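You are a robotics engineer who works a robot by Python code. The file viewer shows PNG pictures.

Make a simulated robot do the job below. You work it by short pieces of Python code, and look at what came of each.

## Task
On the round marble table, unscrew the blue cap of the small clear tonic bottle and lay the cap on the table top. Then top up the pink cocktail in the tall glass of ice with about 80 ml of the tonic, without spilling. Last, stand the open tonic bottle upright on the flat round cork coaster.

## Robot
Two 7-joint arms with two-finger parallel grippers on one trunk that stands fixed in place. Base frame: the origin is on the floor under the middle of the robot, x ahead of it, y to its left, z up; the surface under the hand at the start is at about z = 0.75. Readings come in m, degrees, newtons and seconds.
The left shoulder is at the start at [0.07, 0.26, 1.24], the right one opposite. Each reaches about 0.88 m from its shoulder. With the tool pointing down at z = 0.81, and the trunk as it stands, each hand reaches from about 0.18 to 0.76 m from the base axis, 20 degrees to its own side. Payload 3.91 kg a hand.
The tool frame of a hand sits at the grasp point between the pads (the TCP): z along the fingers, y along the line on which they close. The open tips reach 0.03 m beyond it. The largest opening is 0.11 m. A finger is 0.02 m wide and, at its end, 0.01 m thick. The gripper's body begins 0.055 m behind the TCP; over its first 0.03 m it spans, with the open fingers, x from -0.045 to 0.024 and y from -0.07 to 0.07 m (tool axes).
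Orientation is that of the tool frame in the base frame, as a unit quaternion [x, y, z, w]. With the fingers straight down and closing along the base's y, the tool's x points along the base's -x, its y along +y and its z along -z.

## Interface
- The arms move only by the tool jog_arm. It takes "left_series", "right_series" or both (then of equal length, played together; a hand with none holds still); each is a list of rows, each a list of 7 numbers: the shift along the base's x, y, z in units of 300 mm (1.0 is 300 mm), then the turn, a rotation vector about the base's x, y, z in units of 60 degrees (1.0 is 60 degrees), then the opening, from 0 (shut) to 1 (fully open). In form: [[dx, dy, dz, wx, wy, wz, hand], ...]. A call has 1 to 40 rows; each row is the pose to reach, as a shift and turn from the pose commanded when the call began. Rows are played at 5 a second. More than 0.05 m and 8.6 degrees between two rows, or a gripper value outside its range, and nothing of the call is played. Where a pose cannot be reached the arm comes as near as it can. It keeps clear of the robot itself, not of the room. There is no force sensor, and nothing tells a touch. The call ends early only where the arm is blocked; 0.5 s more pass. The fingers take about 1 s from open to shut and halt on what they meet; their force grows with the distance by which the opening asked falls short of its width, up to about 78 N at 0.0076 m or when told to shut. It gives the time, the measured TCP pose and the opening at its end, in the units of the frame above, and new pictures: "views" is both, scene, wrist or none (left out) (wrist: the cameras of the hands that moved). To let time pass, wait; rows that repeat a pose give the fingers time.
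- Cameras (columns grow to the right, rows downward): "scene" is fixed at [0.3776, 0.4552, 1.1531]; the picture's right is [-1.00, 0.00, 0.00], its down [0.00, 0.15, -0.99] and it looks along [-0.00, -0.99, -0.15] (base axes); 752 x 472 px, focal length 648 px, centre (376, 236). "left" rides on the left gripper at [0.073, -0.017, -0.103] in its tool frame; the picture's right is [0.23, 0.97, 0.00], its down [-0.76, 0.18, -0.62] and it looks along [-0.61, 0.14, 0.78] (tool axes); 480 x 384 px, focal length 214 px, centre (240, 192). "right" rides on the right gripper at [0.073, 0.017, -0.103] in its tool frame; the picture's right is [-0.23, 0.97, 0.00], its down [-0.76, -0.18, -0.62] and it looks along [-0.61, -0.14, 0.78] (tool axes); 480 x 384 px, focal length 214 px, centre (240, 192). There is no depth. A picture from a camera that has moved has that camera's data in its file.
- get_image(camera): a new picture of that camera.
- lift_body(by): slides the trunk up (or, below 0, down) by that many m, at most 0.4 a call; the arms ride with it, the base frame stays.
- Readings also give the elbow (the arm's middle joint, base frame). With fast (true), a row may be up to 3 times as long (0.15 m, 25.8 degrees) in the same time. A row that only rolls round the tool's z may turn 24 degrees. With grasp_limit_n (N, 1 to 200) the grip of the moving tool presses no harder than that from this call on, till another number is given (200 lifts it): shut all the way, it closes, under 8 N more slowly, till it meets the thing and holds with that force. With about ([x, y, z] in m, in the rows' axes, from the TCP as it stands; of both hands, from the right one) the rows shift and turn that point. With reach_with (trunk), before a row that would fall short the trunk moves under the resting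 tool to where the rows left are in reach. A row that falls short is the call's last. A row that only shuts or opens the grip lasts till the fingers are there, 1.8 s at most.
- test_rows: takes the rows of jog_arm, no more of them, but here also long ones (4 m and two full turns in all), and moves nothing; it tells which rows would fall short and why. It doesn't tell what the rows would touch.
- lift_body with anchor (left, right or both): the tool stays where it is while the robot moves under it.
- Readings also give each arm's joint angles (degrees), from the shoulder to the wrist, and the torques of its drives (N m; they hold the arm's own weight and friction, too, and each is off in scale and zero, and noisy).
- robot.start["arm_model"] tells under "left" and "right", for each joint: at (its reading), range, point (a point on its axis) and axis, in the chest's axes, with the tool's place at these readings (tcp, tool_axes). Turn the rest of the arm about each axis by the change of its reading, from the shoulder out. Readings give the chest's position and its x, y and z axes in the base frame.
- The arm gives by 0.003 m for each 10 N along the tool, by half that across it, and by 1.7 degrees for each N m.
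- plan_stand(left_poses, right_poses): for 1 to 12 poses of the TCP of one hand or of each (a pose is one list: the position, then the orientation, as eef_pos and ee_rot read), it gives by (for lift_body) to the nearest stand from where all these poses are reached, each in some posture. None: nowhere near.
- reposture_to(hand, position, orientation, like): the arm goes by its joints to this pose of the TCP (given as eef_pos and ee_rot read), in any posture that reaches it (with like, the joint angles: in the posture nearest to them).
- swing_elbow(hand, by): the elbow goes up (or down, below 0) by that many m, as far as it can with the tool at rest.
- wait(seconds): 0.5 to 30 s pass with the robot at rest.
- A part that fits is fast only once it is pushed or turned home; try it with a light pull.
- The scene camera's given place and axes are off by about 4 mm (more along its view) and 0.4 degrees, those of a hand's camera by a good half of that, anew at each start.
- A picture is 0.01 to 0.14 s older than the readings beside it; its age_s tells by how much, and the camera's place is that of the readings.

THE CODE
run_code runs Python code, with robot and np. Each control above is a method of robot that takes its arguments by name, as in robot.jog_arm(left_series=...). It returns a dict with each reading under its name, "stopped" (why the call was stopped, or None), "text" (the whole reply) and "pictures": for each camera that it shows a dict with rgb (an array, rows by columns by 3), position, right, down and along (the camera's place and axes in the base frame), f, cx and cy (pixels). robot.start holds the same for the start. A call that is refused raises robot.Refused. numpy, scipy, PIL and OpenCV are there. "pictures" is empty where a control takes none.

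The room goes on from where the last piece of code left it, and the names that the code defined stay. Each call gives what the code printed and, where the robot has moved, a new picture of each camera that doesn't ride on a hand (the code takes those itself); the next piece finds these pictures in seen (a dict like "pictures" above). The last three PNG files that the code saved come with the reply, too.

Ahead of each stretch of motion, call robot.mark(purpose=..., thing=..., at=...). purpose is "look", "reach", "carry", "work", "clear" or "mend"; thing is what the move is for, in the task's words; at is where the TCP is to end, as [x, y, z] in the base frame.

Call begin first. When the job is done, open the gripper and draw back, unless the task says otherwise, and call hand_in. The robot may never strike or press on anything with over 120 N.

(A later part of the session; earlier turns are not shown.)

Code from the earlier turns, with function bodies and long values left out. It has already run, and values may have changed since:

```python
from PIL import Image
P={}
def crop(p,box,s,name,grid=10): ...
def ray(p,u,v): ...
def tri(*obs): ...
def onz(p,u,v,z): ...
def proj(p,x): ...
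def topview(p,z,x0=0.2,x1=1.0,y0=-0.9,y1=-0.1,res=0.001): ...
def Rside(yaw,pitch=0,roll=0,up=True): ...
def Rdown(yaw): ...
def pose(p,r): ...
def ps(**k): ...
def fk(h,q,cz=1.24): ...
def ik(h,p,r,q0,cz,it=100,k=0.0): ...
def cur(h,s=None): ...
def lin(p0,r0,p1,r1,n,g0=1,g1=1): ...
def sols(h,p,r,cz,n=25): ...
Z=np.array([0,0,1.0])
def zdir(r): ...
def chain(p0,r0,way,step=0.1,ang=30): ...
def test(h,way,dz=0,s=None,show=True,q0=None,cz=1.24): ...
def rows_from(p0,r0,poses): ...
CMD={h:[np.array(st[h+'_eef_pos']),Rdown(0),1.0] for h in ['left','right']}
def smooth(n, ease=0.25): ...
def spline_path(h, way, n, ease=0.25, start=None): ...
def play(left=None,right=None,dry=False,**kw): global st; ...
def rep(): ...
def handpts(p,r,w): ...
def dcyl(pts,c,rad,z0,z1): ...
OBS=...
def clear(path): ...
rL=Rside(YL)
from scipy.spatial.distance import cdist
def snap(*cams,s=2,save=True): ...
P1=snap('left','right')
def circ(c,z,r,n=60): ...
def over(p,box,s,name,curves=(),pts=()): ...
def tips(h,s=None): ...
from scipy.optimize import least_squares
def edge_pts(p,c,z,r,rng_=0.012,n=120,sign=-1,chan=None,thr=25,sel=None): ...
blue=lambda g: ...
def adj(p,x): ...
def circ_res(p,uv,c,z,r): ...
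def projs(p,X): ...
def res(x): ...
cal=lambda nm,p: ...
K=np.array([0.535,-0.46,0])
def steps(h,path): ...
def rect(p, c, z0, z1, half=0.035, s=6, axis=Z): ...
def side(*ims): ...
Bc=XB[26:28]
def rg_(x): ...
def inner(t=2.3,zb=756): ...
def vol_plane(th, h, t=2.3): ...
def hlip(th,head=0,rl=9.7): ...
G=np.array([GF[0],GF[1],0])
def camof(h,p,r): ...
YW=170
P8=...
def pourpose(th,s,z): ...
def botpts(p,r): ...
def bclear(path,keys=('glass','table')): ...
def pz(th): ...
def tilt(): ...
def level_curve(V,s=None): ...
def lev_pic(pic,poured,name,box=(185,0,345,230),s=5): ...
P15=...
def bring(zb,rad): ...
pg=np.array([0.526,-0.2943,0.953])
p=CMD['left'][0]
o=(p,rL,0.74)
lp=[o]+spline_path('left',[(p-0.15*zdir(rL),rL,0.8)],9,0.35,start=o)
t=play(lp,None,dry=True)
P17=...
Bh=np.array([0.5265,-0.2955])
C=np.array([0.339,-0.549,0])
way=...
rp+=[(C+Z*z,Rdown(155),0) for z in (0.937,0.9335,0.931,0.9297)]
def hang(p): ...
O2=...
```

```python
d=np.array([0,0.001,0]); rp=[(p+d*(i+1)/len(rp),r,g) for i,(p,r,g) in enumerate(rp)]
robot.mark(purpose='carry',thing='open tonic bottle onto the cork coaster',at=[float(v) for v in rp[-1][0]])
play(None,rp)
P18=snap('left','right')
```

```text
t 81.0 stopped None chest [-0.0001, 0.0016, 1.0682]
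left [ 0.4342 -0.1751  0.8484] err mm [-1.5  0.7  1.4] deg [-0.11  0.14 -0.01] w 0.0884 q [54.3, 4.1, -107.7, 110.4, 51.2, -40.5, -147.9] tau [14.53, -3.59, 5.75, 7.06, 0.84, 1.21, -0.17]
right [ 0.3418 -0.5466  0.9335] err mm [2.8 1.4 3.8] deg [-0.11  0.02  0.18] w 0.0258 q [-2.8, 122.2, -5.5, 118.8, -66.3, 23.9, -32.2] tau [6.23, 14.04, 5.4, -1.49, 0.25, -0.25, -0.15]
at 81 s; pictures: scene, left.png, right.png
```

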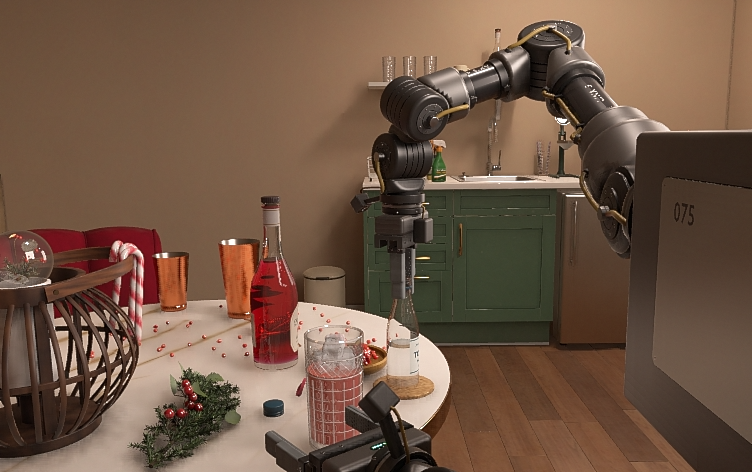

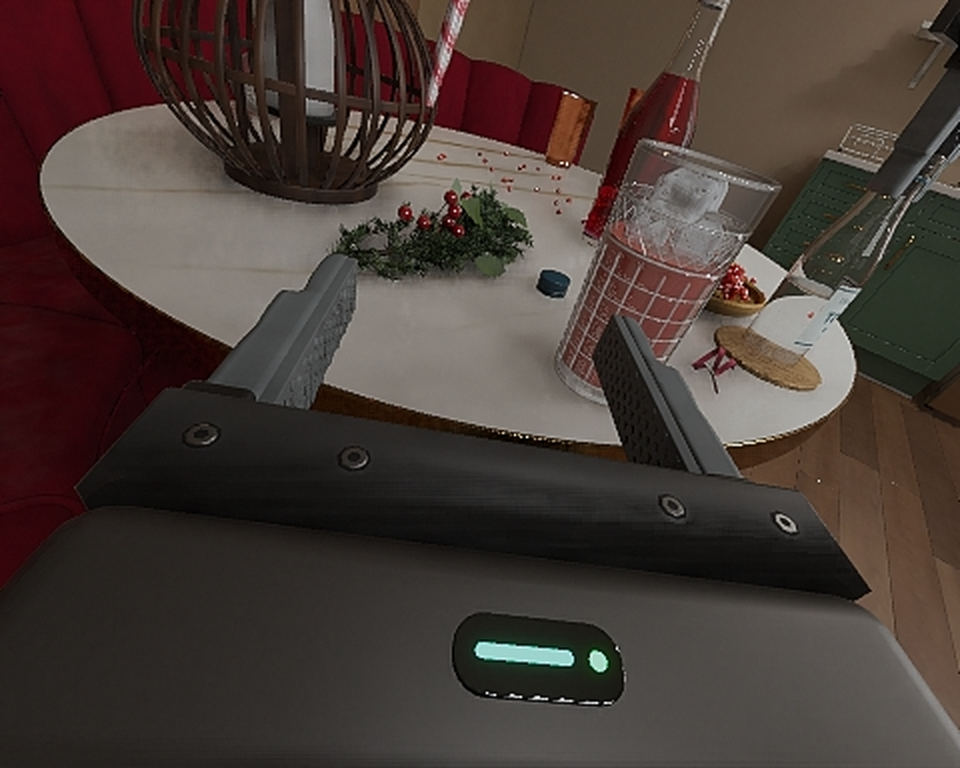

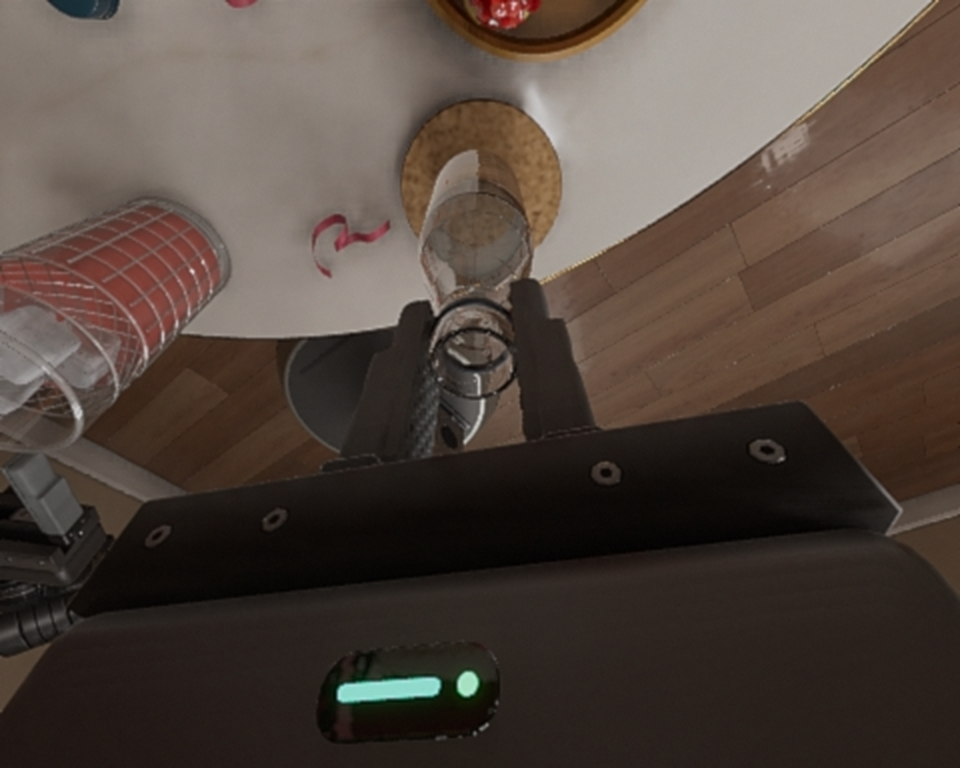

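```python
P18['scene']=seen['scene']
Bn=np.array([0.3415,-0.5462])
side(rect(cal('scene',P18['scene']),Bn,0.725,0.90,0.055),rect(cal('left',P18['left']),Bn,0.725,0.90,0.055),rect(cal('scene',P['scene']),Bn,0.725,0.90,0.055)).save('a.png')
print(ps(right_poses=[pose(C+Z*1.22,Rdown(155))]))
up=spline_path('right',[(C+Z*1.04,Rdown(155),0.6)],8,0.35); print(play(None,up,dry=True))
```

```text
by: 0.0
every row is in reach
at 81 s; pictures: scene, a.png
```

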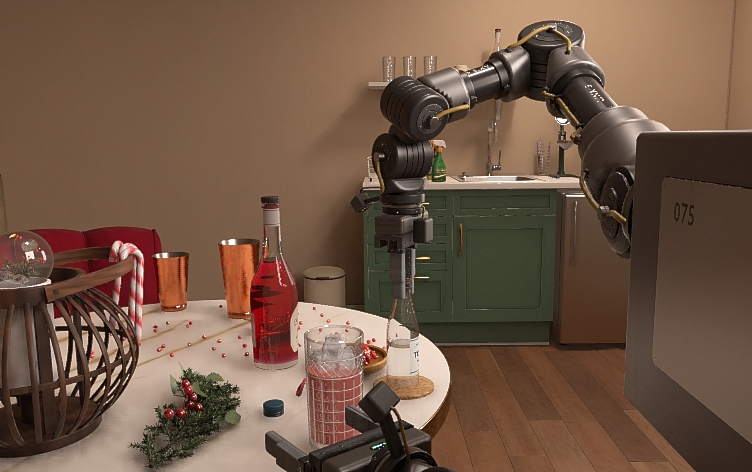

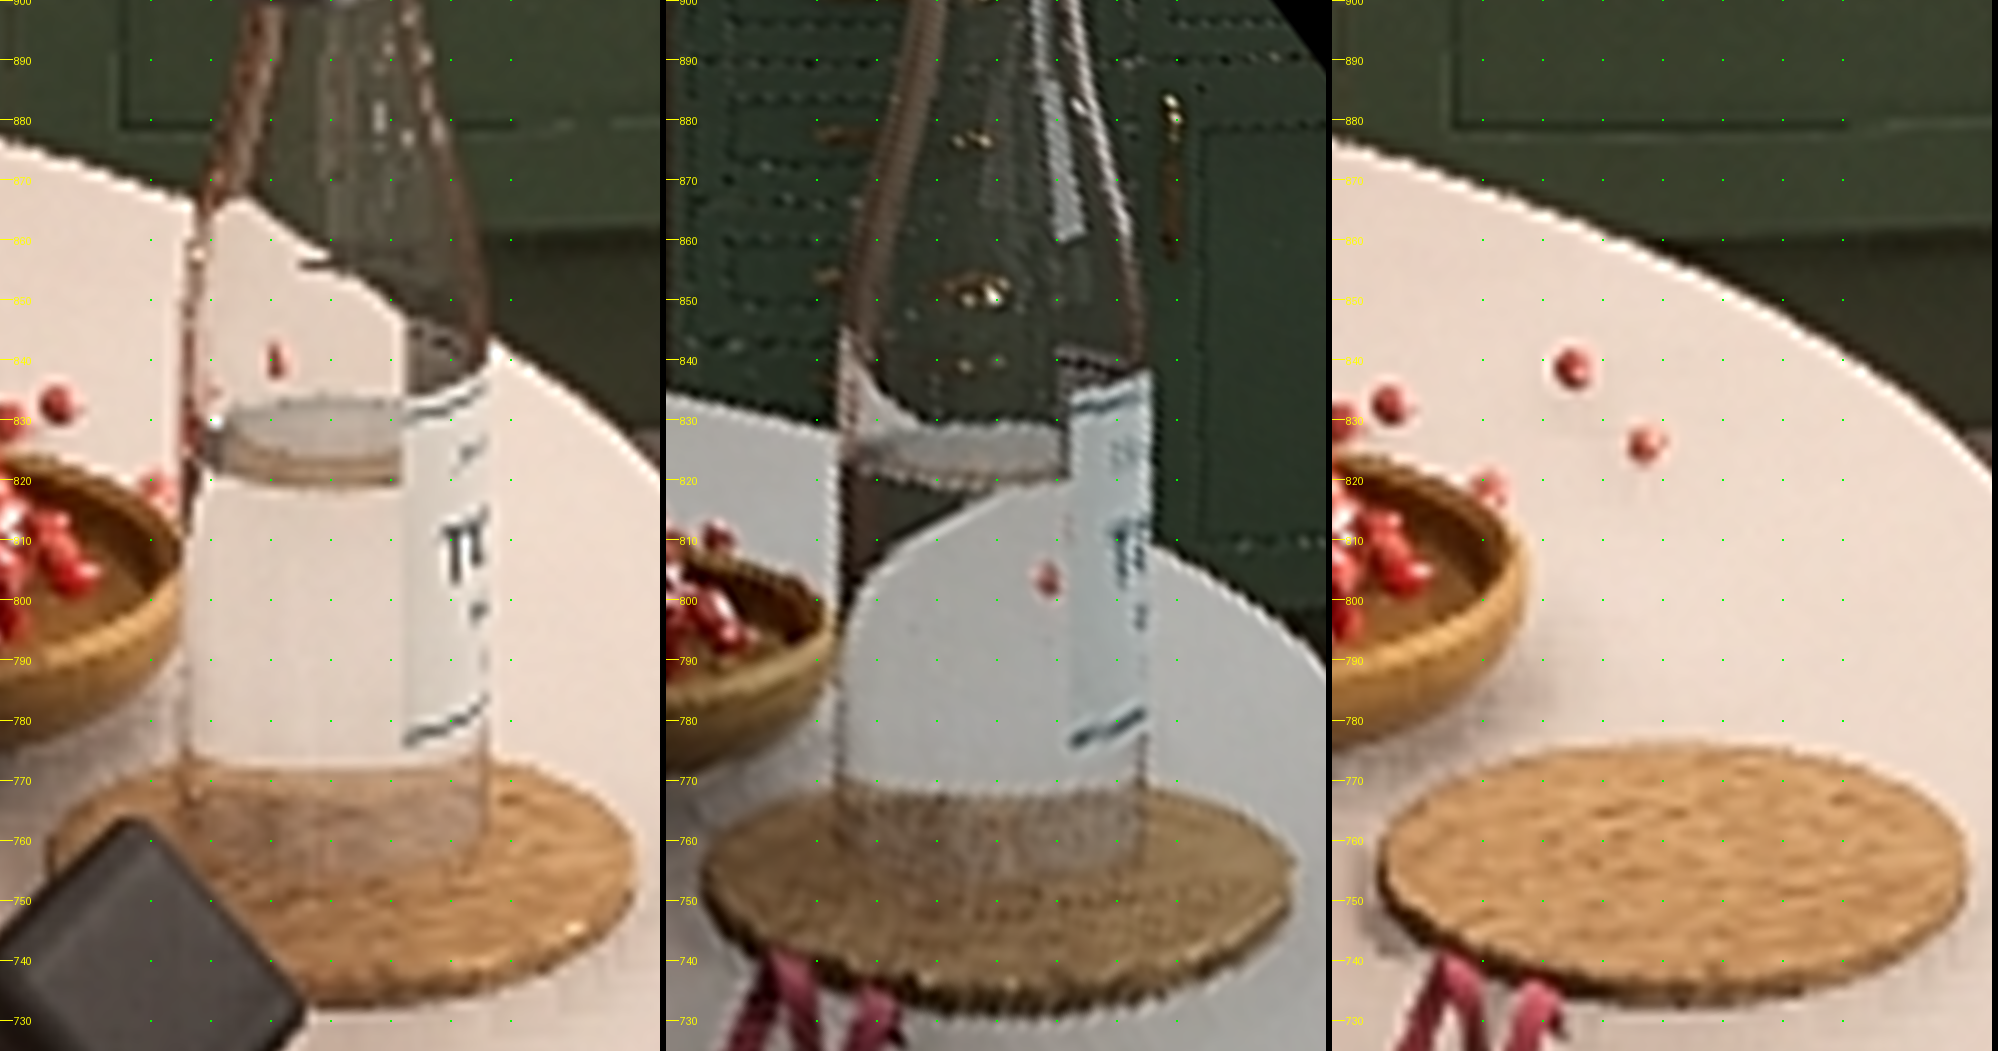

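```python
p,r,g=CMD['right']
play(None,[(p-Z*0.0015,r,0),(p-Z*0.0025,r,0)])
```

```text
t 81.5 stopped None chest [-0.0002, 0.002, 1.0682]
left [ 0.4341 -0.1748  0.8484] err mm [-1.6  1.   1.4] deg [-0.22  0.11 -0.12] w 0.0884 q [54.3, 4.1, -107.7, 110.4, 51.2, -40.5, -147.9] tau [15.29, -3.57, 6.2, 7.49, 0.93, 1.24, -0.24]
right [ 0.3413 -0.5463  0.9333] err mm [2.3 1.7 6.1] deg [-0.14 -0.09  0.18] w 0.0258 q [-2.5, 122.1, -5.6, 119.0, -66.3, 23.7, -32.1] tau [5.05, 11.85, 4.14, -0.74, 0.17, -0.16, -0.17]
at 82 s; pictures: scene
```

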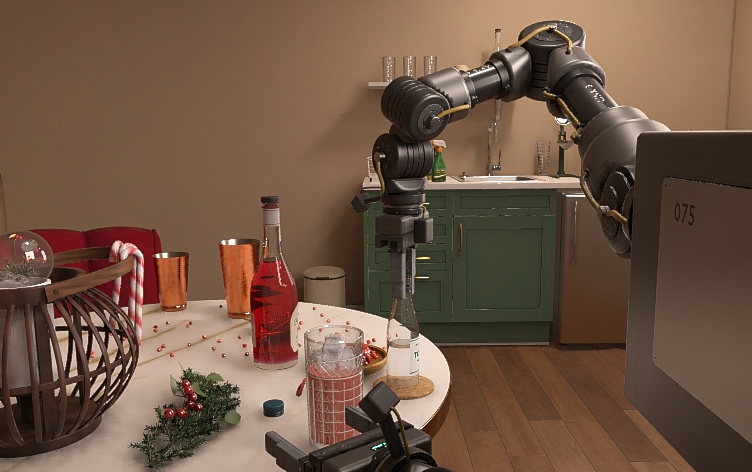

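```python
p1=np.array([0.3405,-0.547,0.932]); r=Rdown(155)
rel=[(p1,r,0.0),(p1,r,0.6)]
up=spline_path('right',[(p1+Z*0.115,r,0.7)],8,0.35,start=rel[-1])
t=play(None,rel+up,dry=True);print(t)
if t.startswith('every'):
    robot.mark(purpose='clear',thing='tonic bottle on the coaster',at=[float(v) for v in up[-1][0]])
    play(None,rel+up)
    P19=snap('left','right','scene',save=False)
    side(*[Image.fromarray(P19[c]['rgb']).resize((960,768),Image.LANCZOS) for c in ('left','right')]).save('a.png')
    side(crop(P['scene'],(120,190,460,472),3,'b.png'),crop(P19['scene'],(120,190,460,472),3,'b.png')).save('b.png')
```

```text
every row is in reach
t 84.7 stopped None chest [0.0006, -0.0004, 1.0694]
left [ 0.4346 -0.1756  0.8482] err mm [-1.1  0.2  1.2] deg [-0.11  0.14 -0.15] w 0.0884 q [54.4, 4.1, -107.7, 110.5, 51.2, -40.5, -147.9] tau [15.49, -3.21, 6.25, 7.45, 0.85, 1.17, -0.16]
right [ 0.3415 -0.5467  1.0467] err mm [ 1.   0.3 -0.3] deg [-0.   -0.    0.04] w 0.0769 q [2.4, 133.5, -2.2, 111.2, -71.9, 40.2, -38.9] tau [7.45, 13.54, 6.01, -3.87, 0.1, -0.22, -0.18]
at 85 s; pictures: scene, a.png
```

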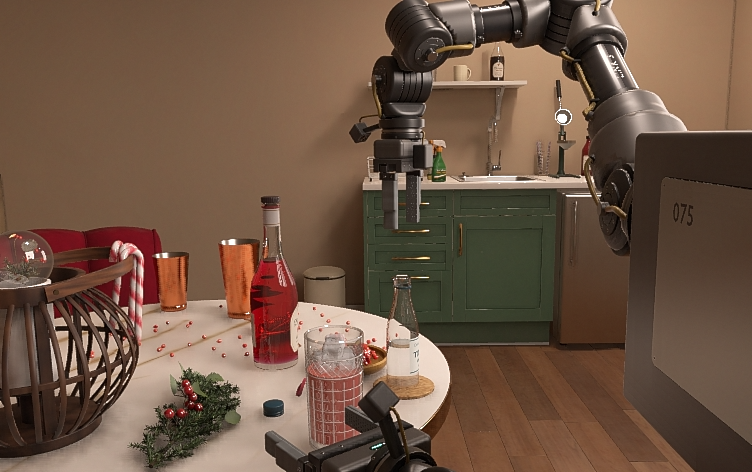

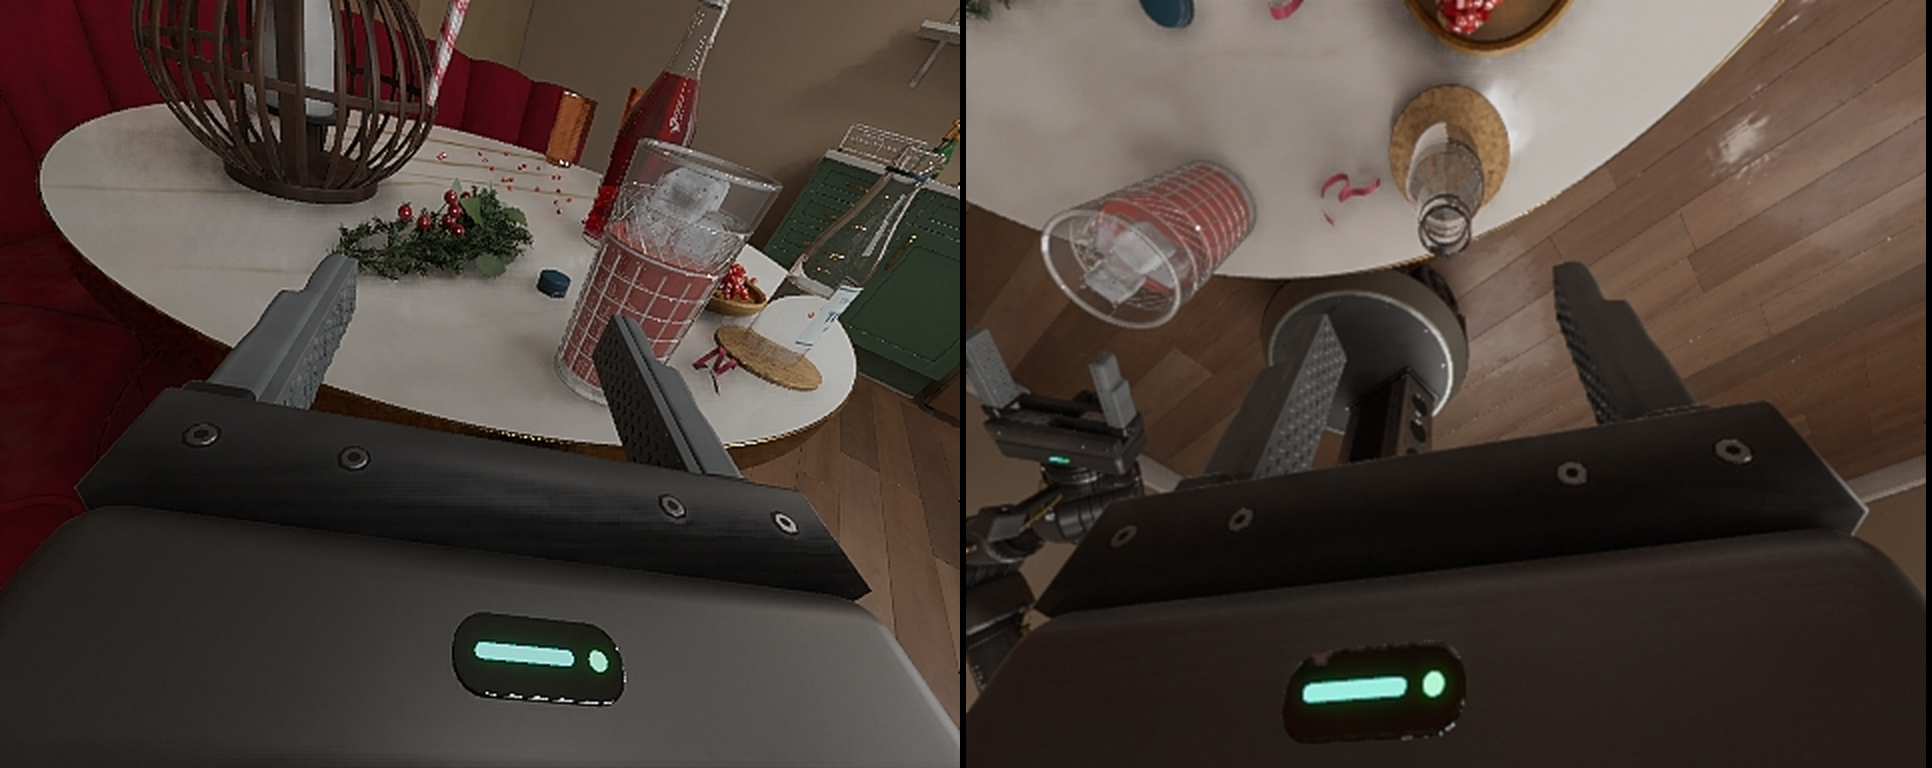

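Request:
hand_in()

```text
Handed in.
```

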